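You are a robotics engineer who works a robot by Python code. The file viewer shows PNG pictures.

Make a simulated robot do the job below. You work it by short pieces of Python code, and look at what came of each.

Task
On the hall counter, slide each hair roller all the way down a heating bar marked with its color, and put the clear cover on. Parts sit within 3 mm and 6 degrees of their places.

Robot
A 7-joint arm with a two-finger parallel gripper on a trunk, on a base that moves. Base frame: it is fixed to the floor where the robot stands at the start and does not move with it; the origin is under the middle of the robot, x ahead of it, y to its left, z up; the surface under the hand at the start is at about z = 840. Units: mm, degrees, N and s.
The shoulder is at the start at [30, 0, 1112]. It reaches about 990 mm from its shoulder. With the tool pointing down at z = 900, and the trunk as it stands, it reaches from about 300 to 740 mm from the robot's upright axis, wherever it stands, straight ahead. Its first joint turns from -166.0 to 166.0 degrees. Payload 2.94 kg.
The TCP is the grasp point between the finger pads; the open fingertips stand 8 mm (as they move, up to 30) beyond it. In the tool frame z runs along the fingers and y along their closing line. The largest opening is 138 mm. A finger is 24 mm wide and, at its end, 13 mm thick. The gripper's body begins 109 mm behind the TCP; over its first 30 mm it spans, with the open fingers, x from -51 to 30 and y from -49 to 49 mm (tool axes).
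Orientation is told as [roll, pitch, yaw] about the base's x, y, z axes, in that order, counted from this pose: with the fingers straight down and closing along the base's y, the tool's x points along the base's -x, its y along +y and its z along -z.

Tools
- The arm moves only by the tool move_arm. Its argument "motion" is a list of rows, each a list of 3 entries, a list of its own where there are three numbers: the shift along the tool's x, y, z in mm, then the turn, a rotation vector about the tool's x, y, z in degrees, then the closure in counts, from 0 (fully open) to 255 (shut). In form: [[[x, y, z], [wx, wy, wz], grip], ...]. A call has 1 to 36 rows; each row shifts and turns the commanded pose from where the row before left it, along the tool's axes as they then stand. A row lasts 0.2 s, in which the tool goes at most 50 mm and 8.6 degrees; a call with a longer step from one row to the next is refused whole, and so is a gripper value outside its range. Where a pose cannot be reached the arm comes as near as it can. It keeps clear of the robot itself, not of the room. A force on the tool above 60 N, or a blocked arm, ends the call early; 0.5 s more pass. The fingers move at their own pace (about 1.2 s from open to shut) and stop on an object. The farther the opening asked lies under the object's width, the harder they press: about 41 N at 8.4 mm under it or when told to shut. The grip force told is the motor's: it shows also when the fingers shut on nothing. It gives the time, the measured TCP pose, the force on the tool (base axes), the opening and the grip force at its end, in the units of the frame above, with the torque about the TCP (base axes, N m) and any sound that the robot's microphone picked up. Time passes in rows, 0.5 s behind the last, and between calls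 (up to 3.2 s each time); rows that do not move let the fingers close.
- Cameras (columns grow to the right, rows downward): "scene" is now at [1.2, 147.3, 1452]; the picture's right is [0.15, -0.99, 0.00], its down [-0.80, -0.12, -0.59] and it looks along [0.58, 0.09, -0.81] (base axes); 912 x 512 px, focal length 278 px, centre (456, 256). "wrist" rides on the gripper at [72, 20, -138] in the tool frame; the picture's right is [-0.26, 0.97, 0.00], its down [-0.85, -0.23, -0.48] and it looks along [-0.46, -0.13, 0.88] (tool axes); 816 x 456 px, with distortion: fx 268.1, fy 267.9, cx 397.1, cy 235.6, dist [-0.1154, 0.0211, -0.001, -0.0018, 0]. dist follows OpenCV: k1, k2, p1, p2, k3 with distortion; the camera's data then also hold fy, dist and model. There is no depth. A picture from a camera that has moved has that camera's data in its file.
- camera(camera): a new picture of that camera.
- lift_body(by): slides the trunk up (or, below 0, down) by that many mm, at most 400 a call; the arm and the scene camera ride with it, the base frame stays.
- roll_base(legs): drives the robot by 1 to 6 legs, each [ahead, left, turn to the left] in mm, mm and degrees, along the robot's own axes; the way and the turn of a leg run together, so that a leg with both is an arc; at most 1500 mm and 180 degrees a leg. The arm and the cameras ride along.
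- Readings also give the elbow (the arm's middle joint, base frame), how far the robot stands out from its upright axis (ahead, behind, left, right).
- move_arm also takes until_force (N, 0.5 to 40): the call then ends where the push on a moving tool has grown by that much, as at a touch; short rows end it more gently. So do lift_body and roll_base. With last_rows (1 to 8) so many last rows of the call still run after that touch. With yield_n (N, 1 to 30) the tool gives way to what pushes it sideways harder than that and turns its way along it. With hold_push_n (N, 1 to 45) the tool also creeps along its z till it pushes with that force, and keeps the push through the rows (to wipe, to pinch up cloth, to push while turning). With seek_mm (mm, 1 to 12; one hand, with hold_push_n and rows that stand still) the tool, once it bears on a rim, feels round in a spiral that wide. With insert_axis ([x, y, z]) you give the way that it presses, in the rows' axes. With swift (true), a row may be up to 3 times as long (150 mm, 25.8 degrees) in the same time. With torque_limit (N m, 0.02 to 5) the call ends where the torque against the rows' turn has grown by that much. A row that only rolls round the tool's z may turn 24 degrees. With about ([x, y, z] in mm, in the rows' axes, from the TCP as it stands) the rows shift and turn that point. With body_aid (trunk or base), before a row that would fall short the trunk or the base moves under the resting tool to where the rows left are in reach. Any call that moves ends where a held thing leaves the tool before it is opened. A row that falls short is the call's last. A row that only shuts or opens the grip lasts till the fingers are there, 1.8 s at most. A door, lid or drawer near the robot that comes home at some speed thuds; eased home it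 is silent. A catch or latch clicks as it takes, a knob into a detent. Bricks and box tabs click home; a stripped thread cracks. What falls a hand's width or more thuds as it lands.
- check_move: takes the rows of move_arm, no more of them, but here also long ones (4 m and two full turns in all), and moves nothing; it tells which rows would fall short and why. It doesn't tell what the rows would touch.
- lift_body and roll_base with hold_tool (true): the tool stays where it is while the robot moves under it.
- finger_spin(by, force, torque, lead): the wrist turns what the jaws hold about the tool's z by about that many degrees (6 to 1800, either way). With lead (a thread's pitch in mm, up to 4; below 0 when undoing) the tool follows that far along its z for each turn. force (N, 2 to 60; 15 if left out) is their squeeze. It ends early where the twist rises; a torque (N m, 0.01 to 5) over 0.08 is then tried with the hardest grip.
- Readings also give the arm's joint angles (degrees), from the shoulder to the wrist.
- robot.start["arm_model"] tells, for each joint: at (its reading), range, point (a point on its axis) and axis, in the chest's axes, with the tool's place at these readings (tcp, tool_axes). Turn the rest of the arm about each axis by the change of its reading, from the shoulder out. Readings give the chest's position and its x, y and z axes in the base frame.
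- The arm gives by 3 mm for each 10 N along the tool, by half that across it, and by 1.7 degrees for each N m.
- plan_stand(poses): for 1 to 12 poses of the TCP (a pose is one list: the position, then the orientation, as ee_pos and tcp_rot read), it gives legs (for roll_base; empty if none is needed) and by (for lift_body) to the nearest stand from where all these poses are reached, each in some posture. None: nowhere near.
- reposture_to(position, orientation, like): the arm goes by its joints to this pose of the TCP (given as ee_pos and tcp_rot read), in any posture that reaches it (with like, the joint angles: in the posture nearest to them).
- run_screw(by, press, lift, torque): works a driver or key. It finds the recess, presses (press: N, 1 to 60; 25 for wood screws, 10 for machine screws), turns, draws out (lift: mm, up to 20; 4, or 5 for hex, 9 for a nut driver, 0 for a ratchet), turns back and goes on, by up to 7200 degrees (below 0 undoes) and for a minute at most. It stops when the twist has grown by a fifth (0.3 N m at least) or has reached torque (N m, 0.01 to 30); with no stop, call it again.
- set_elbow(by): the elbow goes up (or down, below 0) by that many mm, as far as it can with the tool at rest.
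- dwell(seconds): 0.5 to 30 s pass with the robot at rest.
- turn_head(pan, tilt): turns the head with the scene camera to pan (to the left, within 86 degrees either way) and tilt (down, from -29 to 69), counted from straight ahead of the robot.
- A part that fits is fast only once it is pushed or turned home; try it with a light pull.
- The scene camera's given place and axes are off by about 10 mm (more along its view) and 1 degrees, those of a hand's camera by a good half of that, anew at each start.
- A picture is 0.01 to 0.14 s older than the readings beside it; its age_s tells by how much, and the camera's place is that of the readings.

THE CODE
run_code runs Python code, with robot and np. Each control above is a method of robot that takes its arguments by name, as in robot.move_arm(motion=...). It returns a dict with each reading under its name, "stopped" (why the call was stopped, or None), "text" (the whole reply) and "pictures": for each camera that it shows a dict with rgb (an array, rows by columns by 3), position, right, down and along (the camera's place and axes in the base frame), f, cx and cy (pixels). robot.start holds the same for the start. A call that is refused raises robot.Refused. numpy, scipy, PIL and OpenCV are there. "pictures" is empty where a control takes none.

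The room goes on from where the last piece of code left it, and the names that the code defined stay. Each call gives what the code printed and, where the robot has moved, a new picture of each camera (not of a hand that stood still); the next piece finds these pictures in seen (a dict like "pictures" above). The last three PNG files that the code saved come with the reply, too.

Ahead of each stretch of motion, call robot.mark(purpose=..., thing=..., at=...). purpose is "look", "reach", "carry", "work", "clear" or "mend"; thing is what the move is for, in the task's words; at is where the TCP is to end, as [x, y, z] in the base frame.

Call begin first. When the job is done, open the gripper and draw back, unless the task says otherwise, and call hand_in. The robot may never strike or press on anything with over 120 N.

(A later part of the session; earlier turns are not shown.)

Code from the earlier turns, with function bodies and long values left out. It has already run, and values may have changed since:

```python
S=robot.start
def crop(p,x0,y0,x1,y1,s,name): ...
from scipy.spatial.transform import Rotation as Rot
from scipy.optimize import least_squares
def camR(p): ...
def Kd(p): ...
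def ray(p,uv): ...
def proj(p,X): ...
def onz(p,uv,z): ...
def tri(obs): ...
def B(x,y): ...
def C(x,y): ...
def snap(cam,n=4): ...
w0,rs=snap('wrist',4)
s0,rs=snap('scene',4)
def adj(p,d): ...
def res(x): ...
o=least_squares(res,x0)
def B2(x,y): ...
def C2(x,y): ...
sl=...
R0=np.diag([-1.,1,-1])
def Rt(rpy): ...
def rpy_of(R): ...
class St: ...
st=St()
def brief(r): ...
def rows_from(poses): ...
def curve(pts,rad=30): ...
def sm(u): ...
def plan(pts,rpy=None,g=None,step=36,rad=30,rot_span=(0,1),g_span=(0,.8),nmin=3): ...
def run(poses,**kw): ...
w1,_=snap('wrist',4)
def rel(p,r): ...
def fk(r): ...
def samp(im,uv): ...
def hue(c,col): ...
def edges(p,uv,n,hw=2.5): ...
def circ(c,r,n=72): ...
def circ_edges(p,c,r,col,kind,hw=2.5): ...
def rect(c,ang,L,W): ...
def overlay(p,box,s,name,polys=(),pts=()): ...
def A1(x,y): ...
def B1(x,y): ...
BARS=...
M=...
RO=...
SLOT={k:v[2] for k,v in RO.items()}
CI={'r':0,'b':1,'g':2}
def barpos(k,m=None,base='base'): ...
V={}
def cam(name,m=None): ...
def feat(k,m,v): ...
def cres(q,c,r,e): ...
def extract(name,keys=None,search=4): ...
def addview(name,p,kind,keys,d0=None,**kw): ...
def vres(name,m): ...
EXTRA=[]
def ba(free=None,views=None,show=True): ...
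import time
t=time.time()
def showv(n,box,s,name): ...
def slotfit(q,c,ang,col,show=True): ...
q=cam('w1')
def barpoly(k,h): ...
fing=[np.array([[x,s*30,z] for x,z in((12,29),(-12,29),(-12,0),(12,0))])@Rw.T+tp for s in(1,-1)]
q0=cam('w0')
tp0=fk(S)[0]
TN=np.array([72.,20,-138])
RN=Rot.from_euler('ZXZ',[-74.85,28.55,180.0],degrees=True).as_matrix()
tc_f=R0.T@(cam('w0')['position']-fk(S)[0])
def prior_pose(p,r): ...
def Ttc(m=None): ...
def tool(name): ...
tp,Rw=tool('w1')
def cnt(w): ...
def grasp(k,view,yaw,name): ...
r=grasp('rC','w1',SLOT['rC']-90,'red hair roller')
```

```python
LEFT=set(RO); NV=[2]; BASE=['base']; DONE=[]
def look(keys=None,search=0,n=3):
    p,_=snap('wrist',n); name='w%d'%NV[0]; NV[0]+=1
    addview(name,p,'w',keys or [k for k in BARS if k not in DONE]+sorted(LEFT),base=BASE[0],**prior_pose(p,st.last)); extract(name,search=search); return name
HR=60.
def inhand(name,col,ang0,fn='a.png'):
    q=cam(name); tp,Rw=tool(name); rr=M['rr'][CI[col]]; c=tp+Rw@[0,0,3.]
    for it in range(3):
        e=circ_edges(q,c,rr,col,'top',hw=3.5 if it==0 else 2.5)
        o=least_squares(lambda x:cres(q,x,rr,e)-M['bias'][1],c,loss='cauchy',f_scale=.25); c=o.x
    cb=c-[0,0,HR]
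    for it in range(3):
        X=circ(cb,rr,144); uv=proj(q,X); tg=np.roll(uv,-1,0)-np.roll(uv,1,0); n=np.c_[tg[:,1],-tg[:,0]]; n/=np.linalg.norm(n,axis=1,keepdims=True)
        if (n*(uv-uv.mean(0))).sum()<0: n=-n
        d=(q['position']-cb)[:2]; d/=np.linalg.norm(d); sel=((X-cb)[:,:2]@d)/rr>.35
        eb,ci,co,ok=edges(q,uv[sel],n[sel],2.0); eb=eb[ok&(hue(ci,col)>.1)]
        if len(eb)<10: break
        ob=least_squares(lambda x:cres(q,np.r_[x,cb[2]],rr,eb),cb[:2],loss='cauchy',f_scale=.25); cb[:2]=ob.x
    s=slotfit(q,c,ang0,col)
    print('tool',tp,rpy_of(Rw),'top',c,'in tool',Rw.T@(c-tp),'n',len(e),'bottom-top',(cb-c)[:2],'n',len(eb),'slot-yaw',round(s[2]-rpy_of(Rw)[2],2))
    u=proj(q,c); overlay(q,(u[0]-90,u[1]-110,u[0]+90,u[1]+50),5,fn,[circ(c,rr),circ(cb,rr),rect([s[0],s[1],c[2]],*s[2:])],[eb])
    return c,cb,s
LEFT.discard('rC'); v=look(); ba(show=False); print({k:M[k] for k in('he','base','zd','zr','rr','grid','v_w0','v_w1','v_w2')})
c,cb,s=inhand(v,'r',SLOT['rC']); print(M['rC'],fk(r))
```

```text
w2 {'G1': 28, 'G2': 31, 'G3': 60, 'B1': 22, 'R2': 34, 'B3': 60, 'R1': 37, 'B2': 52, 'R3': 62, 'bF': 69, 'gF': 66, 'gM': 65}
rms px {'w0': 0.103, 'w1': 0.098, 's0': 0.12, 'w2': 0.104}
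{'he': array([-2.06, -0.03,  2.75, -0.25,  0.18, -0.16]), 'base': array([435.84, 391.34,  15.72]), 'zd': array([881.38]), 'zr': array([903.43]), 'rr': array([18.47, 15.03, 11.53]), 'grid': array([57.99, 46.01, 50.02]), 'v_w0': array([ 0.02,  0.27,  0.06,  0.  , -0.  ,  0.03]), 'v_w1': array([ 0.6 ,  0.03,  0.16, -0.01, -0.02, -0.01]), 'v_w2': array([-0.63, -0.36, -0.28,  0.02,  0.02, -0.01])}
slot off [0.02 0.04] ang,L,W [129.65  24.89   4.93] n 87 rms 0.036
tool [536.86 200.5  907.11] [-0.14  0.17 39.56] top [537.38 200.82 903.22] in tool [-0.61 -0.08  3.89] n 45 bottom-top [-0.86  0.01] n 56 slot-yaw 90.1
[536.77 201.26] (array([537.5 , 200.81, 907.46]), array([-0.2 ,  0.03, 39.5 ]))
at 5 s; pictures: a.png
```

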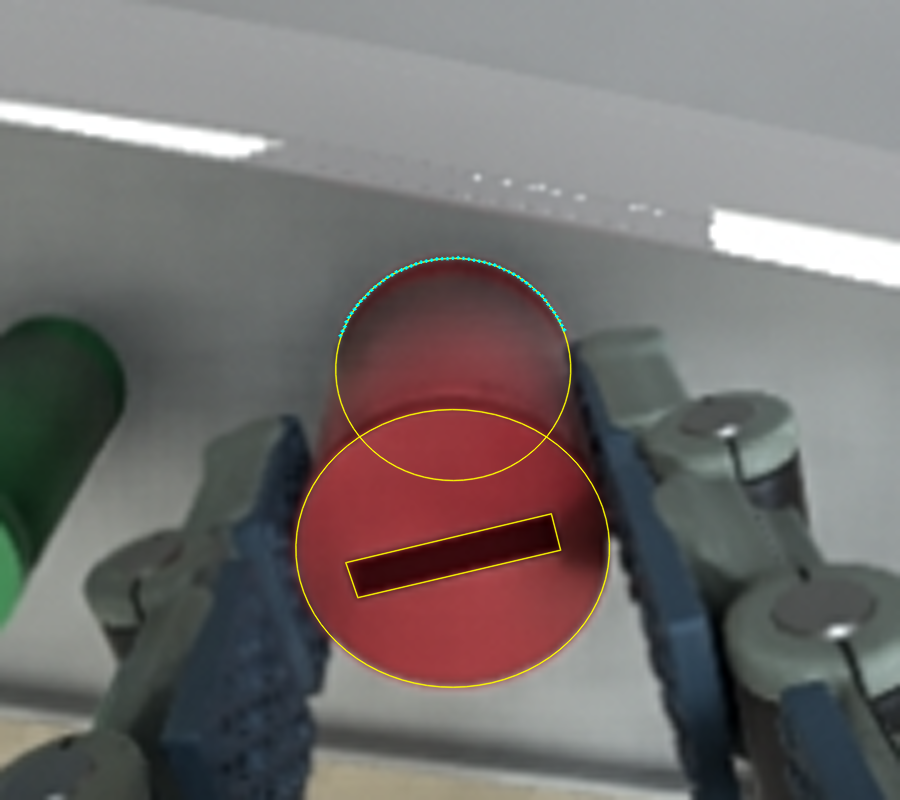

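```python
def bottom_edges(q,cb,rr,col,lim=.35):
    X=circ(cb,rr,144); uv=proj(q,X); tg=np.roll(uv,-1,0)-np.roll(uv,1,0); n=np.c_[tg[:,1],-tg[:,0]]; n/=np.linalg.norm(n,axis=1,keepdims=True)
    if (n*(uv-uv.mean(0))).sum()<0: n=-n
    d=(q['position']-cb)[:2]; d/=np.linalg.norm(d); sel=((X-cb)[:,:2]@d)/rr>lim
    eb,ci,co,ok=edges(q,uv[sel],n[sel],2.0); return eb[ok&(hue(ci,col)>.1)]
hs=[]
for vn,k in (('w1','rC'),('w1','gN'),('w2','gN'),('w2','bF'),('w2','gM'),('w2','gF')):
    q=cam(vn); rr=M['rr'][CI[k[0]]]; eb=bottom_edges(q,np.r_[M[k],M['zr']-61],rr,k[0])
    ob=least_squares(lambda x:cres(q,np.r_[M[k],M['zr']-x[0]],rr,eb),[61],loss='cauchy',f_scale=.25); print(vn,k,len(eb),ob.x,ob.fun.std().round(2)); hs.append(ob.x[0])
HR=float(np.median(hs)); HB=50.
def wrap90(a): return (a+90)%180-90
def carry(view,cb,s,bar,name,zc=None,hover=7):
    tp,Rw=tool(view); dy=wrap90(M[BASE[0]][2]+BARS[bar][2]-s[2]); Rz=Rot.from_euler('z',dy,degrees=True).as_matrix()
    tgt=barpos(bar,base=BASE[0])+[0,0,HB+hover]-Rz@(cb-tp); c=st.p+tgt-tp
    zc=c[2]+(zc or 38)
    P=plan([np.r_[st.p[:2],zc],np.r_[c[:2],zc],c],rpy_of(st.R)+[0,0,dy],None,step=36,rad=[(35,45),(45,22)],rot_span=(.2,.9))
    print('turn',dy,'rows',len(P),robot.check_move(motion=rows_from(P))['text'])
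    robot.mark(purpose='carry',thing=name,at=[round(float(v),1) for v in tgt-[0,0,HB+hover]]); return run(P)
c,cb,s=inhand(v,'r',SLOT['rC'])
r=carry(v,cb,s,'R3','red hair roller')
v=look(); ba(show=False); print({k:M[k] for k in('he','base','zd','zr','rr','grid','v_'+v)})
c,cb,s=inhand(v,'r',105.7); print('bottom - bar tip',cb-barpos('R3')-[0,0,HB],'angle err',wrap90(s[2]-M['base'][2]-90))
```

```text
w1 rC 54 [62.1] 0.1
w1 gN 55 [61.99] 0.14
w2 gN 56 [62.01] 0.17
w2 bF 56 [61.46] 0.19
w2 gM 54 [61.51] 0.18
w2 gF 55 [61.6] 0.13
slot off [0.02 0.04] ang,L,W [129.65  24.89   4.93] n 87 rms 0.036
tool [536.86 200.5  907.11] [-0.14  0.17 39.56] top [537.38 200.82 903.22] in tool [-0.61 -0.08  3.89] n 45 bottom-top [-0.44  0.21] n 56 slot-yaw 90.1
turn -23.929280215036044 rows 13 every row is in reach
t 8.2 pos [498.6, 348.8, 1005.2] rot [0.1, 0.0, 15.7] F [0.4, 0.1, -1.0] M [-0.03, 0.02, 0.0] w 36.7 gf 24.5 stop None
   cmd [ 499.09  348.4  1005.17] [ 0.    0.   15.62] q [-40.5, 37.9, -6.2, 74.0, 4.2, 68.3, 18.4] chest [0.2, 0.0, 1111.5]
   >> joints allow a turn about the tool's z of: [180.0, -220.0]
w3 {'G1': 56, 'G2': 27, 'B1': 32, 'R2': 30, 'R1': 57, 'R3': 41, 'bF': 67, 'gF': 64, 'gM': 72}
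rms px {'w0': 0.105, 'w1': 0.1, 's0': 0.12, 'w2': 0.104, 'w3': 0.124}
{'he': array([-2.02, -0.08,  2.74, -0.23,  0.19, -0.13]), 'base': array([435.85, 391.16,  15.68]), 'zd': array([881.89]), 'zr': array([903.88]), 'rr': array([18.42, 14.98, 11.49]), 'grid': array([57.97, 45.95, 49.97]), 'v_w3': array([ 0.01,  0.29, -0.46, -0.02,  0.02,  0.02])}
slot off [ 0.15 -0.06] ang,L,W [105.62  24.94   4.96] n 88 rms 0.035
tool [ 498.78  349.38 1004.7 ] [ 0.11  0.1  15.69] top [ 498.73  349.61 1001.64] in tool [-0.02  0.23  3.06] n 19 bottom-top [-0.2   0.53] n 53 slot-yaw 89.93
bottom - bar tip [-1.11  1.28  7.95] angle err -0.06800452038197591
at 8 s; pictures: scene, wrist, a.png
```

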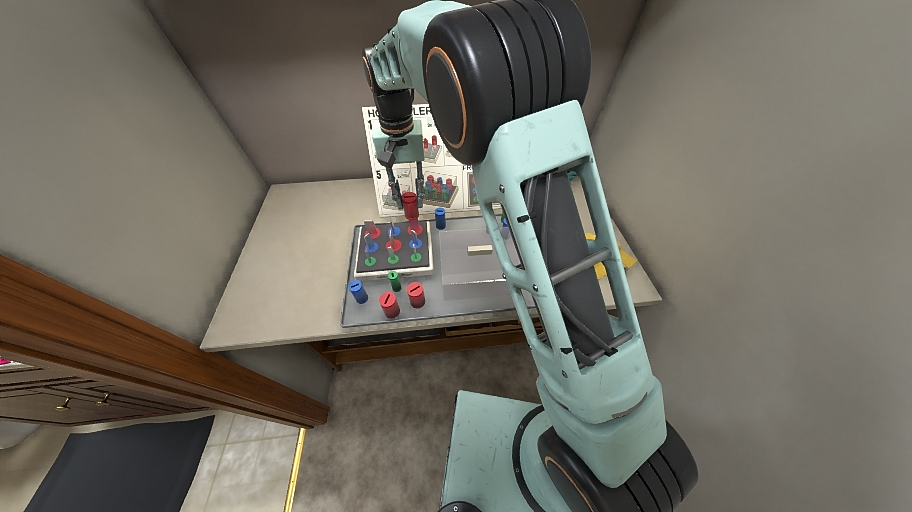

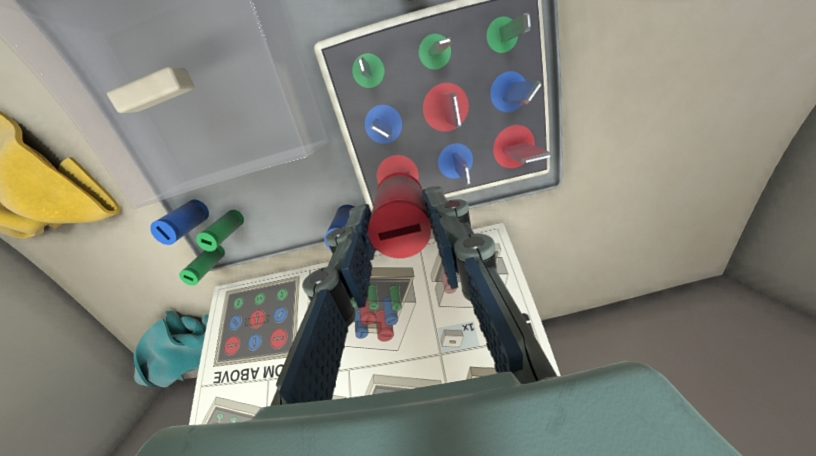

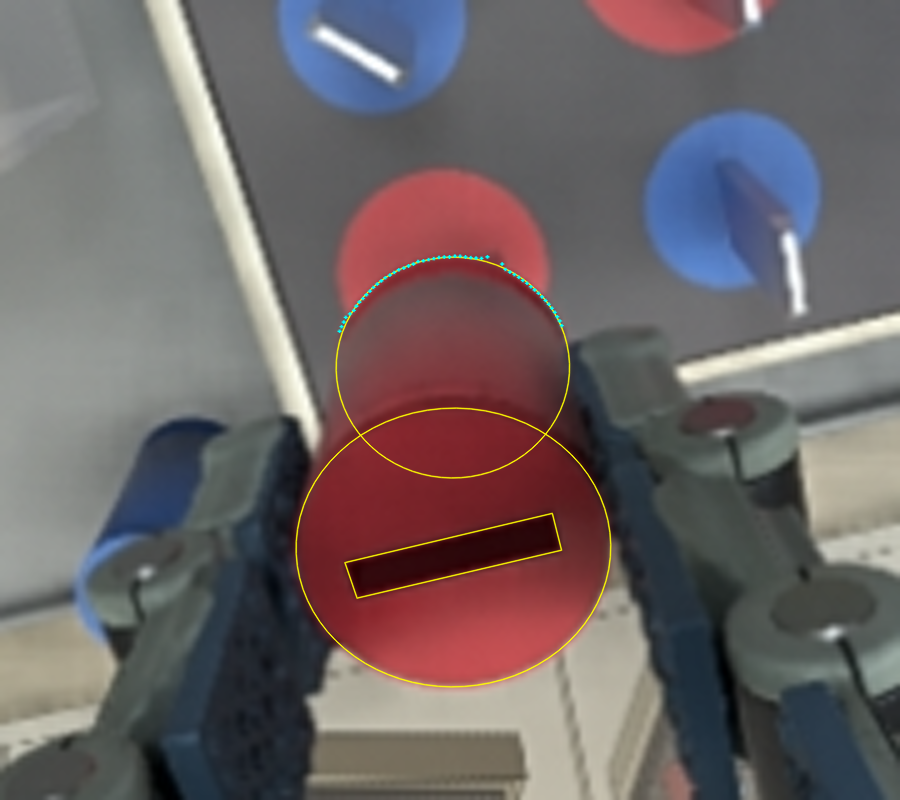

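```python
def circ_edges(p,c,r,col,kind,hw=2.5):
    uv=proj(p,circ(c,r)); tg=np.roll(uv,-1,0)-np.roll(uv,1,0); n=np.c_[tg[:,1],-tg[:,0]]; n/=np.linalg.norm(n,axis=1,keepdims=True)
    if (n*(uv-uv.mean(0))).sum()<0: n=-n
    e,ci,co,ok=edges(p,uv,n,hw); ok&=hue(ci,col)>{'r':.22,'g':.11,'b':.13}[col]
    if ok.sum()<8: return e[:0]
    if kind=='disc':
        sat=(co.max(1)-co.min(1))/co.sum(1); ok&=(sat<.085)&(co.max(1)<ci.max(1)*.8)
    else:
        m=np.percentile(ci[ok].max(1),75); ok&=ci.max(1)>.85*m
    return e[ok]
extract(v,search=0); ba(show=False); print({k:M[k] for k in('he','base','zd','zr','rr','grid','v_'+v)})
HR=62.
def inhand(name,col,ang0,zt=None,fn='a.png'):
    q=cam(name); tp,Rw=tool(name); rr=M['rr'][CI[col]]
    if zt is None: zt=tp[2]-M['zr'][0]
    c=tp+Rw@[0,0,zt]
    s=slotfit(q,c,ang0,col,False); c[:2]=s[:2]; s=slotfit(q,c,s[2],col); c[:2]=s[:2]
    cb=c-[0,0,HR]
    for it in range(3):
        eb=bottom_edges(q,cb,rr,col)
        if len(eb)<10: break
        cb[:2]=least_squares(lambda x:cres(q,np.r_[x,cb[2]],rr,eb),cb[:2],loss='cauchy',f_scale=.25).x
    print('tool',tp,rpy_of(Rw),'top in tool',Rw.T@(c-tp),'bottom in tool',Rw.T@(cb-tp),'bottom-top',(cb-c)[:2],'n',len(eb),'slot-yaw',round(s[2]-rpy_of(Rw)[2],2))
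    u=proj(q,c); overlay(q,(u[0]-90,u[1]-110,u[0]+90,u[1]+50),4,fn,[circ(c,rr),circ(cb,rr),rect([s[0],s[1],c[2]],*s[2:])],[eb])
    return c,cb,s,zt
c,cb,s,zt=inhand('w2','r',129.7)
c,cb,s,zt=inhand(v,'r',105.7,zt); print('bottom - bar tip',cb-barpos('R3')-[0,0,HB],'angle err',wrap90(s[2]-M['base'][2]-90))
def tip(k): return rect(barpos(k,base=BASE[0])+[0,0,HB],M[BASE[0]][2]+BARS[k][2],{'R':21,'B':14,'G':8}[k[0]],1.2)
overlay(cam(v),(330,0,570,200),5.5,'b.png',[tip(k) for k in BARS],V[v]['e'].values())
print(fk(r))
```

```text
w3 {'G1': 58, 'G2': 63, 'G3': 64, 'B1': 58, 'R2': 66, 'B3': 72, 'R1': 59, 'B2': 63, 'R3': 43, 'bF': 67, 'gF': 64, 'gM': 72}
rms px {'w0': 0.105, 'w1': 0.1, 's0': 0.12, 'w2': 0.104, 'w3': 0.111}
{'he': array([-2.01, -0.08,  2.73, -0.23,  0.19, -0.14]), 'base': array([435.8 , 391.13,  15.69]), 'zd': array([881.94]), 'zr': array([903.89]), 'rr': array([18.42, 14.98, 11.49]), 'grid': array([57.96, 45.94, 49.97]), 'v_w3': array([ 0.02,  0.32, -0.49, -0.03,  0.02,  0.02])}
slot off [ 0. -0.] ang,L,W [129.61  24.82   4.91] n 87 rms 0.036
tool [536.83 200.45 907.43] [-0.14  0.16 39.55] top in tool [-0.39  0.08  3.53] bottom in tool [-0.41  0.65 65.53] bottom-top [-0.39  0.23] n 56 slot-yaw 90.07
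slot off [-0.  0.] ang,L,W [105.63  25.03   4.98] n 88 rms 0.035
tool [ 498.77  349.39 1004.66] [ 0.1   0.11 15.69] top in tool [-0.39  0.09  3.53] bottom in tool [-0.25  0.66 65.53] bottom-top [-0.44  0.59] n 53 slot-yaw 89.94
bottom - bar tip [-0.9   1.33  7.18] angle err -0.06137059865646677
(array([ 499.37,  349.91, 1004.97]), array([ 0.09,  0.03, 15.64]))
at 8 s; pictures: a.png, b.png
```

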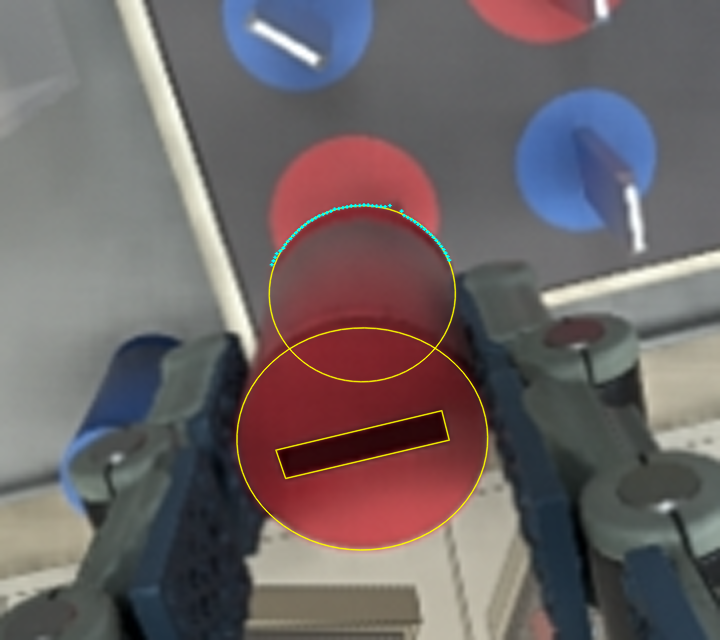

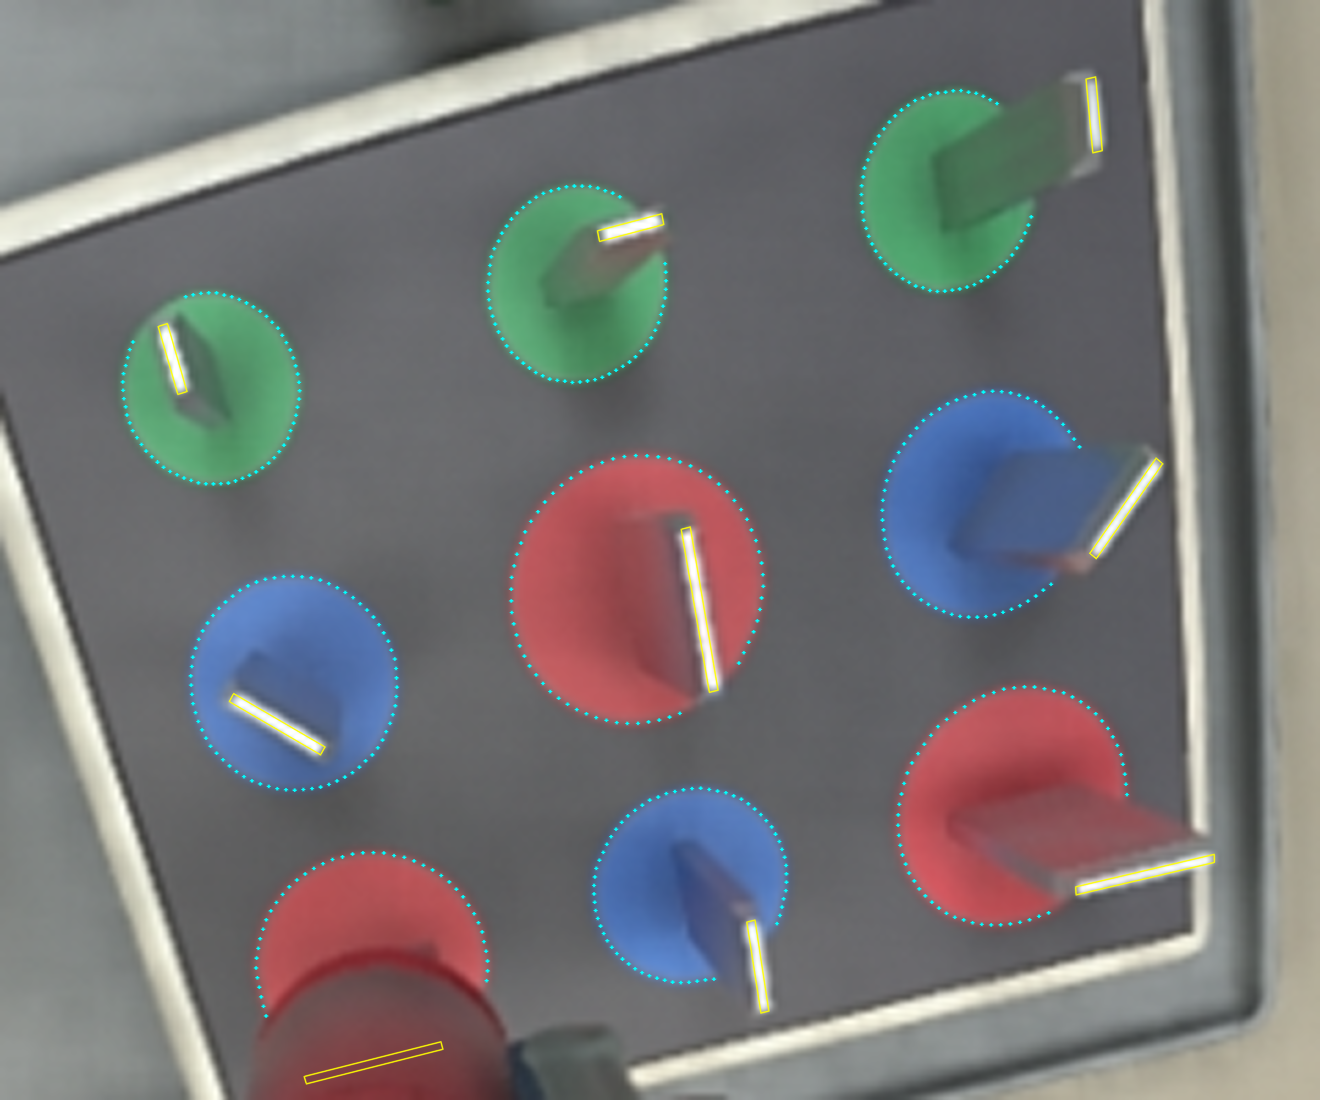

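```python
def insert(view,c,cb,s,bar,name,over=2.0,force=5):
    b=barpos(bar,base=BASE[0]); lat=b[:2]-(cb[:2]*.75+c[:2]*.25); dy=wrap90(M[BASE[0]][2]+BARS[bar][2]-s[2]); D=cb[2]-b[2]+over
    head=[1.5,2.5,2.5,2.5,3,4]; tail=[4,3,2,1.5,1]; mid=D-sum(head)-sum(tail); n=int(np.ceil(mid/5)); zs=np.cumsum(head+[mid/n]*n+tail)
    P=[]
    for i,z in enumerate(zs):
        a=min(1,.75*(i+1)); P.append((st.p+np.r_[lat*a,-z],Rot.from_euler('z',dy*a,degrees=True).as_matrix()@st.R,st.g))
    tp,_=tool(view); print('lateral',lat,'dyaw',round(dy,2),'seat tcp z',round(tp[2]-D+over,1))
    robot.mark(purpose='carry',thing=name,at=[round(float(v),1) for v in tp+np.r_[lat,-D+over]])
    r=run(P,until_force=force)
    if r['stopped']: st.p[2]=r['ee_pos'][2]
    print('fk',fk(r)); return r
r=insert(v,c,cb,s,'R3','red hair roller')
```

```text
lateral [ 0.79 -1.18] dyaw 0.06 seat tcp z 947.5
t 12.0 pos [499.9, 348.6, 948.2] rot [0.0, -0.1, 15.7] F [0.0, 0.2, 4.5] M [-0.08, -0.01, -0.01] w 36.7 gf 24.1 stop None
   cmd [499.88 347.21 945.99] [ 0.    0.   15.68] q [-40.2, 41.3, -5.7, 77.9, 4.3, 61.0, 18.1] chest [-0.2, -0.2, 1111.6]
   >> joints allow a turn about the tool's z of: [180.0, -220.0]
fk (array([499.65, 348.74, 947.72]), array([-0.  ,  0.  , 15.72]))
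at 12 s; pictures: scene, wrist
```

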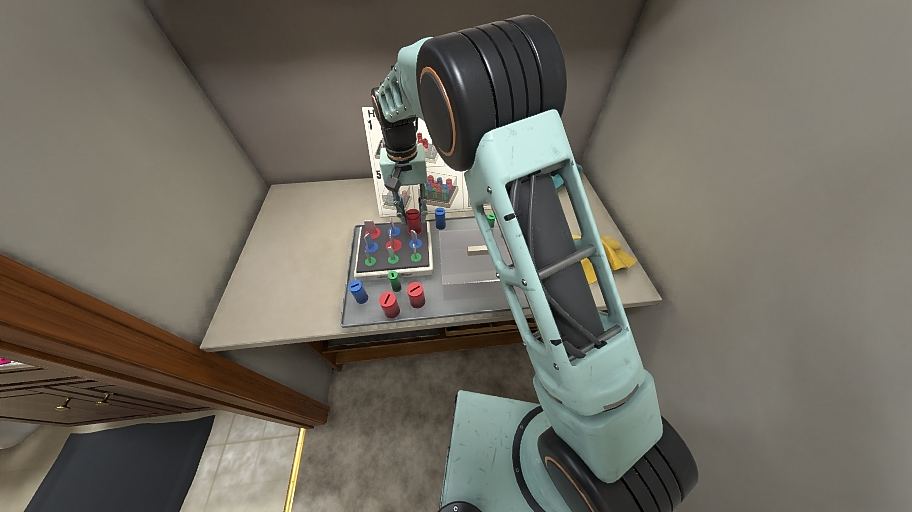

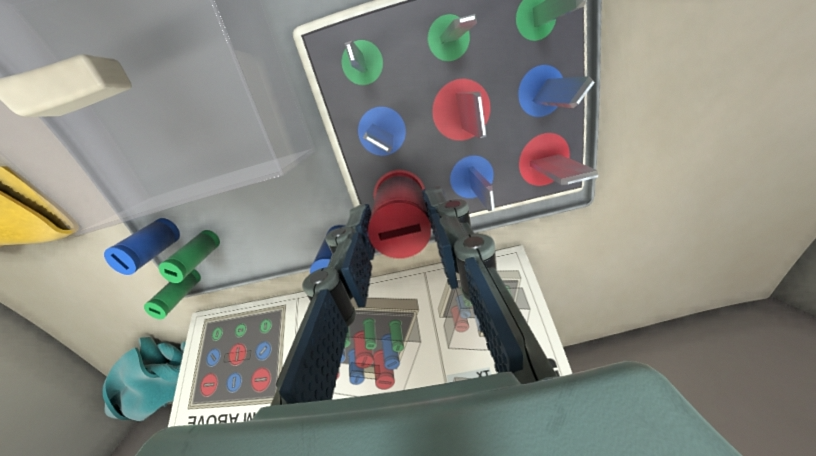

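```python
DONE.append('R3'); v=look(); ba(show=False); print({k:M[k] for k in('he','base','zd','zr','rr','grid','v_'+v)})
c,cb,s,zt=inhand(v,'r',105.7,zt); print('bottom - seat',cb-barpos('R3'))
def intool(name,uv,ax,val):
    q=cam(name); tp,Rw=tool(name); o=Rw.T@(q['position']-tp); d=Rw.T@ray(q,uv); return o+d*(val-o[ax])/d[ax]
for n,uv in {'tip in':B1(924,297),'tip out':B1(1012,283),'back':B1(1040,343),'knuckle c':B1(1080,362),'knuckle out':B1(1155,375),'knuckle low':B1(1090,336),'k2 c':B1(1212,535),'k2 out':B1(1308,540),'pad end':B1(985,385)}.items(): print(n,intool('w1',uv,0,12))
q=cam('s0')
for k in ('bN','bM','rA','rB'):
    A=onz(q,sl[k][0],M['zr'][0]); Bb=onz(q,sl[k][1],M['zr'][0])
    if k[0]=='b': M[k]=((A+Bb)/2)[:2]
    print(k,M[k],(A+Bb)/2,np.degrees(np.arctan2(*(Bb-A)[[1,0]]))%180)
s1,_=snap('scene',3); crop(s1,370,150,460,250,10,'b.png'); crop(V[v]['p'],290,160,510,310,6,'c.png')
```

```text
w4 {'G1': 41, 'G2': 61, 'G3': 63, 'B1': 58, 'R2': 64, 'B3': 69, 'R1': 59, 'B2': 61, 'bF': 66, 'gF': 65, 'gM': 69}
rms px {'w0': 0.107, 'w1': 0.101, 's0': 0.121, 'w2': 0.106, 'w3': 0.108, 'w4': 0.099}
{'he': array([-2.03, -0.05,  2.75, -0.22,  0.19, -0.12]), 'base': array([435.93, 391.28,  15.67]), 'zd': array([881.85]), 'zr': array([903.79]), 'rr': array([18.41, 14.97, 11.49]), 'grid': array([57.98, 45.95, 49.99]), 'v_w4': array([-0.1 , -0.31,  0.03,  0.02,  0.06, -0.01])}
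slot off [-0.  0.] ang,L,W [105.56  25.04   5.01] n 88 rms 0.037
tool [499.56 348.16 947.36] [ 0.02  0.05 15.71] top in tool [-0.39  0.07  3.53] bottom in tool [-0.34  0.64 65.53] bottom-top [-0.26  0.54] n 55 slot-yaw 89.85
bottom - seat [-0.07 -0.08 -0.02]
tip in [12.   30.62 29.23]
tip out [12.   42.75 26.2 ]
back [12.   41.36  3.2 ]
knuckle c [12.   44.21 -5.03]
knuckle out [ 12.    50.6  -13.05]
knuckle low [12.   47.22  1.7 ]
k2 c [ 12.    45.12 -46.56]
k2 out [ 12.    51.95 -50.58]
pad end [12.   32.87 -5.1 ]
bN [289.83 435.05] [289.83 435.05 903.79] 122.4298509955801
bM [560.64 289.16] [560.64 289.16 903.79] 96.82688625410259
rA [268.7  351.48] [268.56 351.45 903.79] 173.26684546236598
rB [304.09 296.96] [303.75 296.93 903.79] 135.17902020232583
at 12 s; pictures: a.png, b.png, c.png
```

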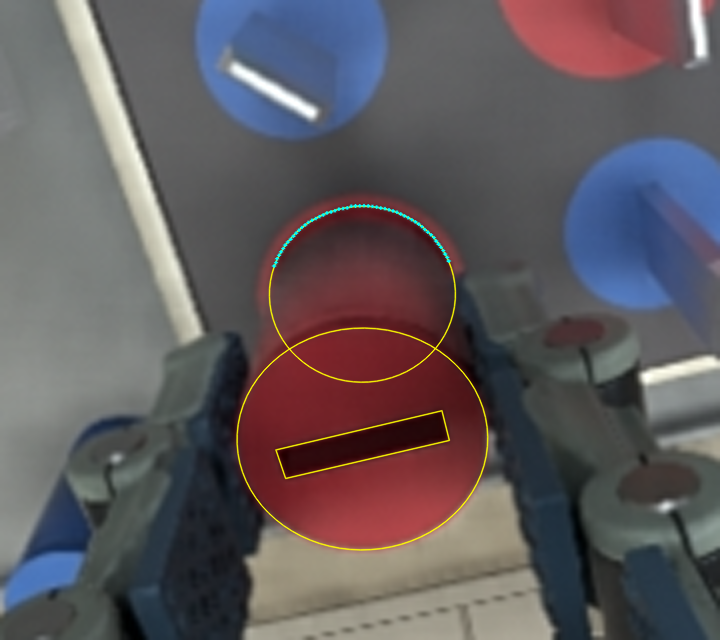

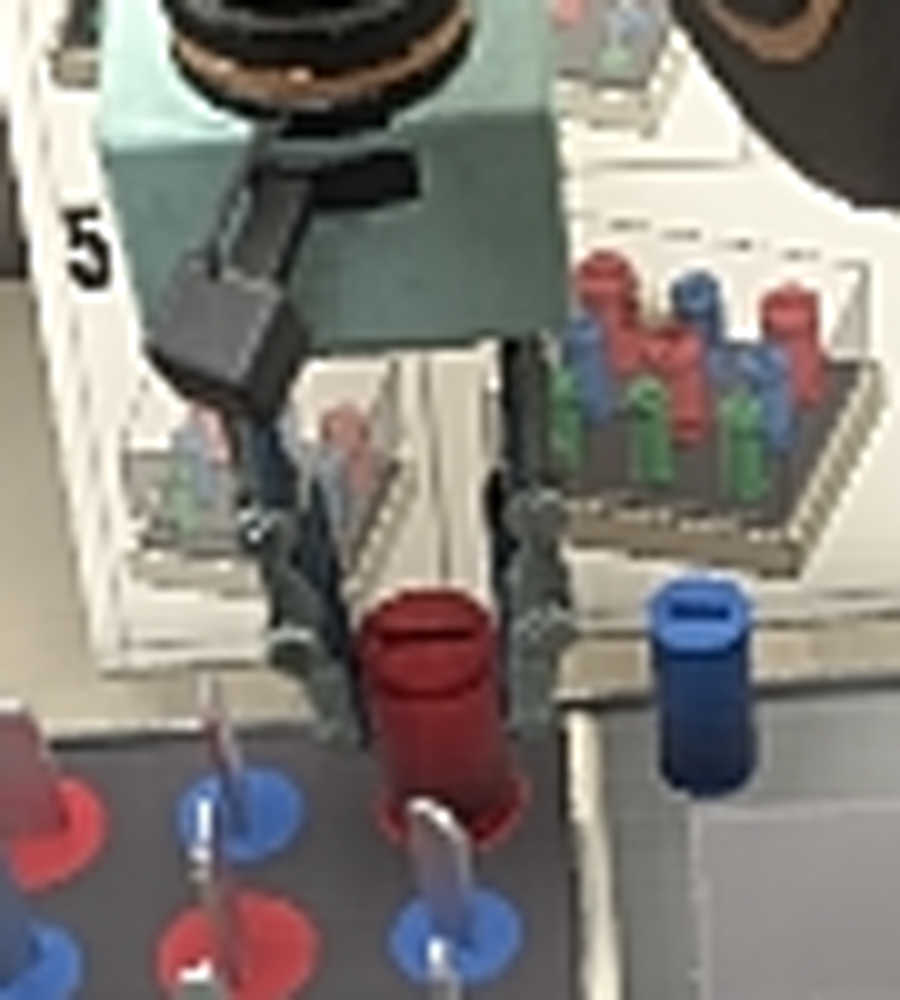

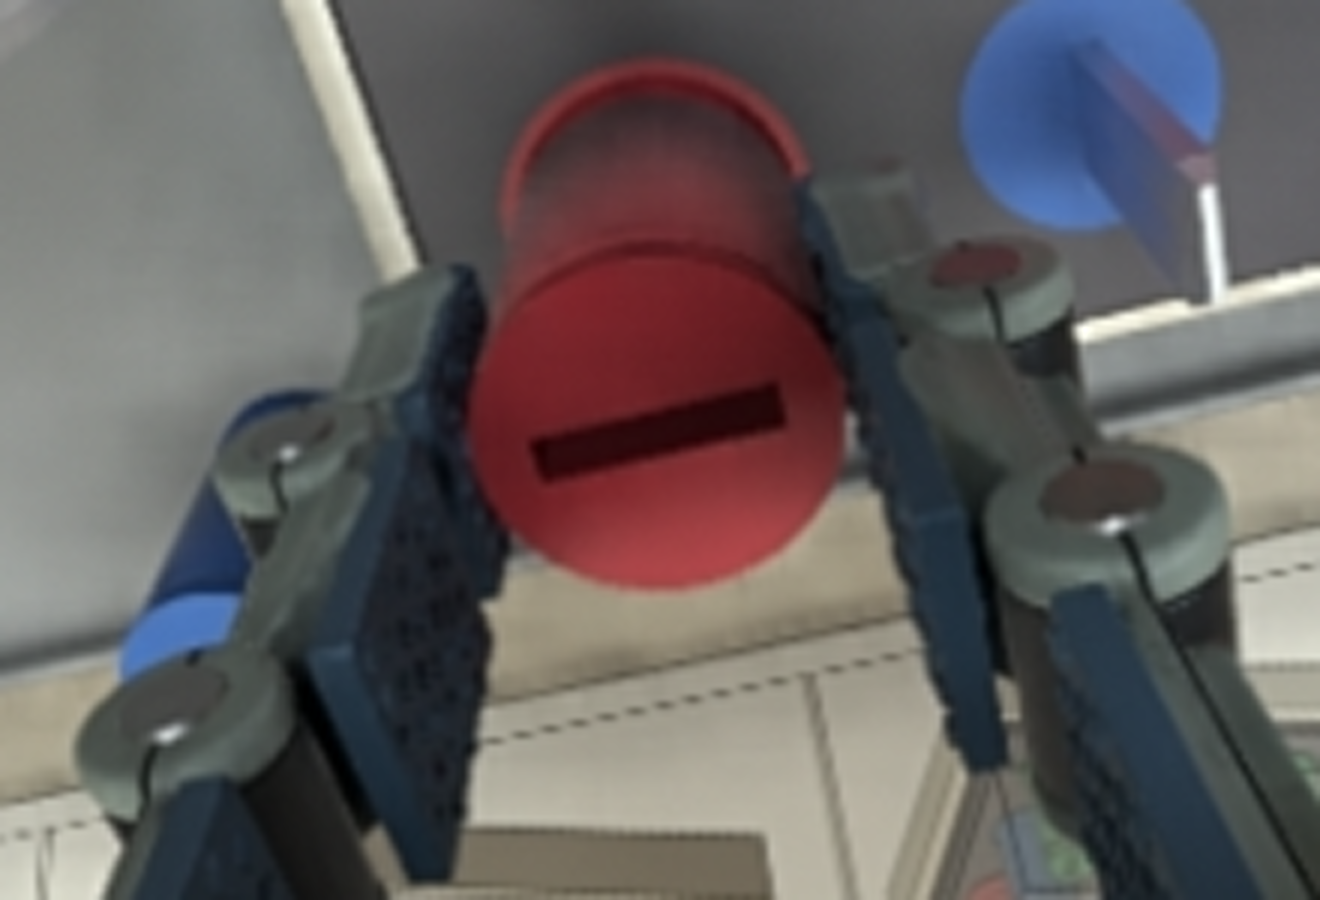

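```python
NAME={'r':'red hair roller','b':'blue hair roller','g':'green hair roller'}
def release_and_go(col,k,yaw,margin=18,hover=47):
    w=2*M['rr'][CI[col]]+9
    robot.mark(purpose='clear',thing=NAME[col],at=[round(float(v),1) for v in st.p])
    run([(st.p.copy(),st.R.copy(),cnt(w))])
    c=np.r_[M[k]-[0,1.0],M['zr']+hover]; zc=st.p[2]+56
    P=plan([np.r_[st.p[:2],zc],np.r_[c[:2],zc],c],[0,0,yaw],cnt(2*M['rr'][CI[k[0]]]+margin),step=38,rad=[(24,45),(45,35)],rot_span=(.2,.95),g_span=(.25,.8))
    print(len(P),robot.check_move(motion=rows_from(P))['text'])
    robot.mark(purpose='reach',thing=NAME[k[0]],at=[round(float(v),1) for v in np.r_[M[k],M['zr']+4]]); return run(P)
def hover_look(k):
    v=look(search=2); ba(show=False); print({k:M[k] for k in('he',BASE[0],'zd','zr','v_'+v,k)})
    SLOT[k]=slotfit(cam(v),np.r_[M[k],M['zr']],SLOT[k],k[0])[2]; tp,Rw=tool(v); print('tool',tp,rpy_of(Rw)); return v
r=release_and_go('r','rA',-6.7)
v=hover_look('rA')
```

```text
t 13.0 pos [499.8, 348.5, 948.1] rot [0.0, 0.0, 15.7] F [0.5, 0.4, 0.5] M [0.02, 0.0, -0.02] w 46.0 gf 0.1 stop None
   cmd [499.88 347.21 945.99] [ 0.    0.   15.68] q [-40.2, 41.3, -5.7, 78.0, 4.3, 61.0, 18.0] chest [0.1, 0.0, 1111.5]
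   >> mean force: [-0.08, -0.04, 0.14]
   >> joints allow a turn about the tool's z of: [180.0, -220.0]
13 every row is in reach
t 15.9 pos [268.5, 351.9, 950.6] rot [-0.2, 0.1, -6.6] F [0.0, 0.2, 0.7] M [0.01, -0.01, 0.02] w 52.8 gf 0.3 stop None
   cmd [268.7  350.48 950.79] [ 0.   0.  -6.7] q [-60.5, 19.2, -5.3, 114.8, 2.4, 46.3, 60.3] chest [0.1, 0.1, 1111.5]
   >> joints allow a turn about the tool's z of: [140.0, -290.0]
w5 {'G1': 37, 'G2': 54, 'G3': 62, 'B1': 35, 'B3': 58, 'R1': 21, 'bN': 72, 'gN': 64, 'rA': 72, 'rB': 26}
rms px {'w0': 0.108, 'w1': 0.103, 's0': 0.126, 'w2': 0.106, 'w3': 0.108, 'w4': 0.098, 'w5': 0.237}
{'he': array([-1.96,  0.11,  2.81, -0.21,  0.18, -0.12]), 'base': array([436.04, 391.47,  15.68]), 'zd': array([881.94]), 'zr': array([903.7]), 'v_w5': array([ 0.2 , -0.25, -0.6 , -0.02,  0.06, -0.04]), 'rA': array([269.19, 351.67])}
slot off [-0.06 -0.01] ang,L,W [174.44  24.72   4.72] n 88 rms 0.054
tool [268.49 351.8  949.49] [-0.19  0.2  -6.57]
at 16 s; pictures: scene, wrist
```

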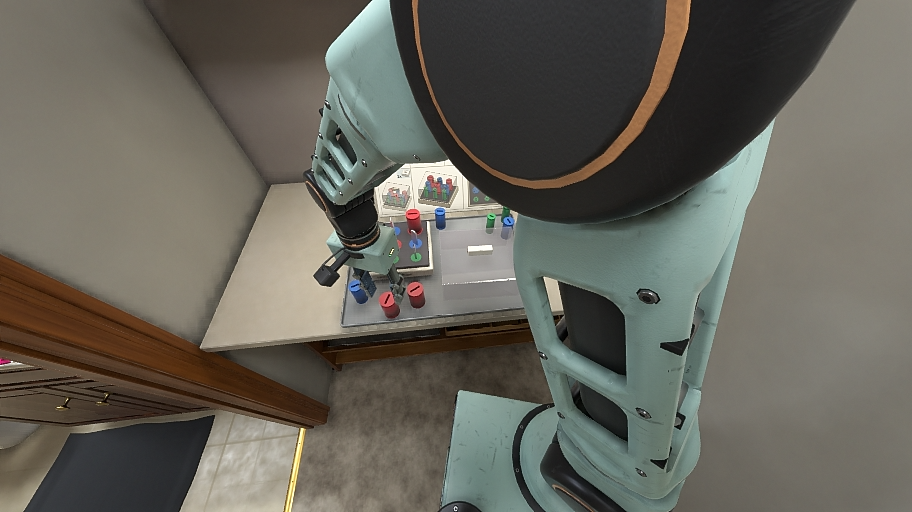

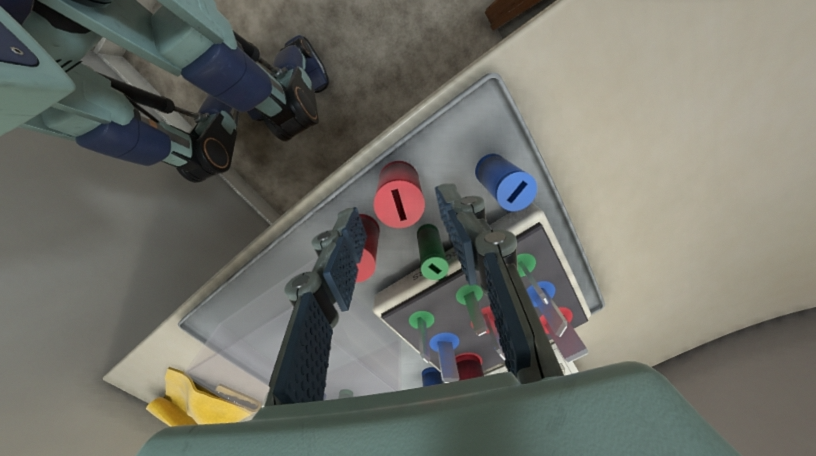

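```python
def prune(name,th=.6):
    v=V[name]; q=cam(name); ch=False
    for k in list(v['e']):
        rs=cres(q,*feat(k,M,v),v['e'][k]); ok=np.abs(rs)<th
        if ok.mean()<.7: print('drop',name,k,np.abs(rs).mean().round(2)); del v['e'][k]; ch=True
        elif not ok.all(): v['e'][k]=v['e'][k][ok]; ch=True
    return ch
def solve(v,full=False):
    fr=['v_'+v]+[k for k in V[v]['e'] if k in RO]
    ba(free=fr,show=False)
    if prune(v) or full: ba(free=None if full else fr,show=False)
    print({k:M[k] for k in('he',BASE[0],'zd','zr','v_'+v)})
solve(v,True)
def grasp(k,view,yaw):
    tp,Rw=tool(view); tgt=np.r_[M[k],M['zr']+3.5]; c=st.p+tgt-tp; dy=yaw-rpy_of(Rw)[2]
    print('shift',tgt-tp,'dyaw',round(dy,2))
    P=plan([c+[0,0,28],c],rpy_of(st.R)+[0,0,dy],None,step=18,rad=8,rot_span=(0,.5)); g=cnt(2*M['rr'][CI[k[0]]]-7)
    P+=[(P[-1][0],P[-1][1],g)]
    robot.mark(purpose='reach',thing=NAME[k[0]],at=[round(float(v),1) for v in tgt]); r=run(P); LEFT.discard(k); return r
def pick_and_carry(k,v,yaw,bar,zc=38):
    global c,cb,s,zt
    r=grasp(k,v,yaw); assert not r['stopped'] and abs(r['grip_width']-2*M['rr'][CI[k[0]]])<2.5
    v=look(); solve(v); c,cb,s,zt=inhand(v,k[0],SLOT[k],fn='b.png'); assert np.linalg.norm((cb-c)[:2])<1.6
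    r=carry(v,cb,s,bar,NAME[k[0]],zc)
    v=look(); solve(v); a=M[BASE[0]][2]+BARS[bar][2]; c,cb,s,zt=inhand(v,k[0],a,zt)
    print('bottom - bar tip',cb-barpos(bar,base=BASE[0])-[0,0,HB],'angle err',round(wrap90(s[2]-a),2)); return v
v=pick_and_carry('rA',v,-5.6,'R2')
```

```text
rms px {'w0': 0.108, 'w1': 0.103, 's0': 0.126, 'w2': 0.106, 'w3': 0.108, 'w4': 0.098, 'w5': 0.237}
rms px {'w0': 0.108, 'w1': 0.102, 's0': 0.126, 'w2': 0.105, 'w3': 0.108, 'w4': 0.099, 'w5': 0.124}
{'he': array([-1.94,  0.14,  2.83, -0.2 ,  0.18, -0.11]), 'base': array([436.12, 391.53,  15.66]), 'zd': array([881.88]), 'zr': array([903.67]), 'v_w5': array([ 0.23, -0.32, -0.51, -0.01,  0.07, -0.01])}
shift [  0.73  -0.13 -42.39] dyaw 0.94
t 18.2 pos [269.3, 350.6, 907.6] rot [-0.1, 0.1, -5.8] F [0.2, 0.3, -0.4] M [-0.02, 0.0, -0.01] w 37.1 gf 23.8 stop None
   cmd [269.43 350.35 908.4 ] [ 0.    0.   -5.76] q [-59.7, 23.8, -4.6, 116.6, 3.0, 39.9, 58.9] chest [0.1, 0.0, 1111.5]
   >> joints allow a turn about the tool's z of: [150.0, -290.0]
w6 {'G1': 68, 'G2': 30, 'G3': 62, 'B1': 56, 'B3': 52, 'R1': 45, 'bN': 65, 'gN': 68}
rms px {'w0': 0.108, 'w1': 0.102, 's0': 0.126, 'w2': 0.105, 'w3': 0.108, 'w4': 0.099, 'w5': 0.124, 'w6': 0.114}
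rms px {'w0': 0.108, 'w1': 0.102, 's0': 0.126, 'w2': 0.105, 'w3': 0.108, 'w4': 0.099, 'w5': 0.124, 'w6': 0.108}
{'he': array([-1.94,  0.14,  2.83, -0.2 ,  0.18, -0.11]), 'base': array([436.12, 391.53,  15.66]), 'zd': array([881.88]), 'zr': array([903.67]), 'v_w6': array([ 0.09,  0.23, -0.07, -0.  ,  0.04,  0.02])}
slot off [ 0. -0.] ang,L,W [174.44  24.75   4.81] n 88 rms 0.044
tool [269.15 350.98 907.28] [-0.15  0.19 -5.74] top in tool [0.04 0.15 3.62] bottom in tool [-0.14  0.42 65.61] bottom-top [-0.01  0.11] n 55 slot-yaw 180.18
turn 21.216692071612357 rows 14 every row is in reach
t 21.4 pos [436.4, 392.7, 1006.7] rot [-0.2, 0.0, 15.4] F [-0.5, 0.0, -0.9] M [-0.04, 0.01, 0.01] w 37.1 gf 24.4 stop None
   cmd [ 436.54  390.69 1005.61] [ 0.    0.   15.46] q [-47.8, 34.5, -5.7, 79.8, 3.3, 65.9, 26.3] chest [0.1, 0.1, 1111.6]
   >> joints allow a turn about the tool's z of: [180.0, -230.0]
w7 {'G1': 56, 'G2': 64, 'G3': 56, 'B1': 56, 'R2': 43, 'B3': 52, 'R1': 33, 'bF': 66, 'bM': 24, 'bN': 20, 'gF': 58, 'gM': 65, 'gN': 71, 'rB': 40}
rms px {'w0': 0.109, 'w1': 0.103, 's0': 0.126, 'w2': 0.106, 'w3': 0.107, 'w4': 0.098, 'w5': 0.125, 'w6': 0.108, 'w7': 0.125}
rms px {'w0': 0.109, 'w1': 0.103, 's0': 0.126, 'w2': 0.106, 'w3': 0.108, 'w4': 0.098, 'w5': 0.125, 'w6': 0.108, 'w7': 0.118}
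{'he': array([-1.94,  0.14,  2.83, -0.2 ,  0.18, -0.11]), 'base': array([436.12, 391.53,  15.66]), 'zd': array([881.88]), 'zr': array([903.67]), 'v_w7': array([-0.2 ,  0.04, -0.3 ,  0.02,  0.02,  0.1 ])}
slot off [-0. -0.] ang,L,W [15.72 24.83  4.86] n 88 rms 0.044
tool [ 436.28  392.03 1005.08] [-0.16  0.01 15.51] top in tool [0.04 0.17 3.62] bottom in tool [-0.01  0.41 65.61] bottom-top [0.03 0.08] n 53 slot-yaw 0.22
bottom - bar tip [0.11 0.73 7.59] angle err 0.06
at 21 s; pictures: scene, wrist, b.png, a.png
```

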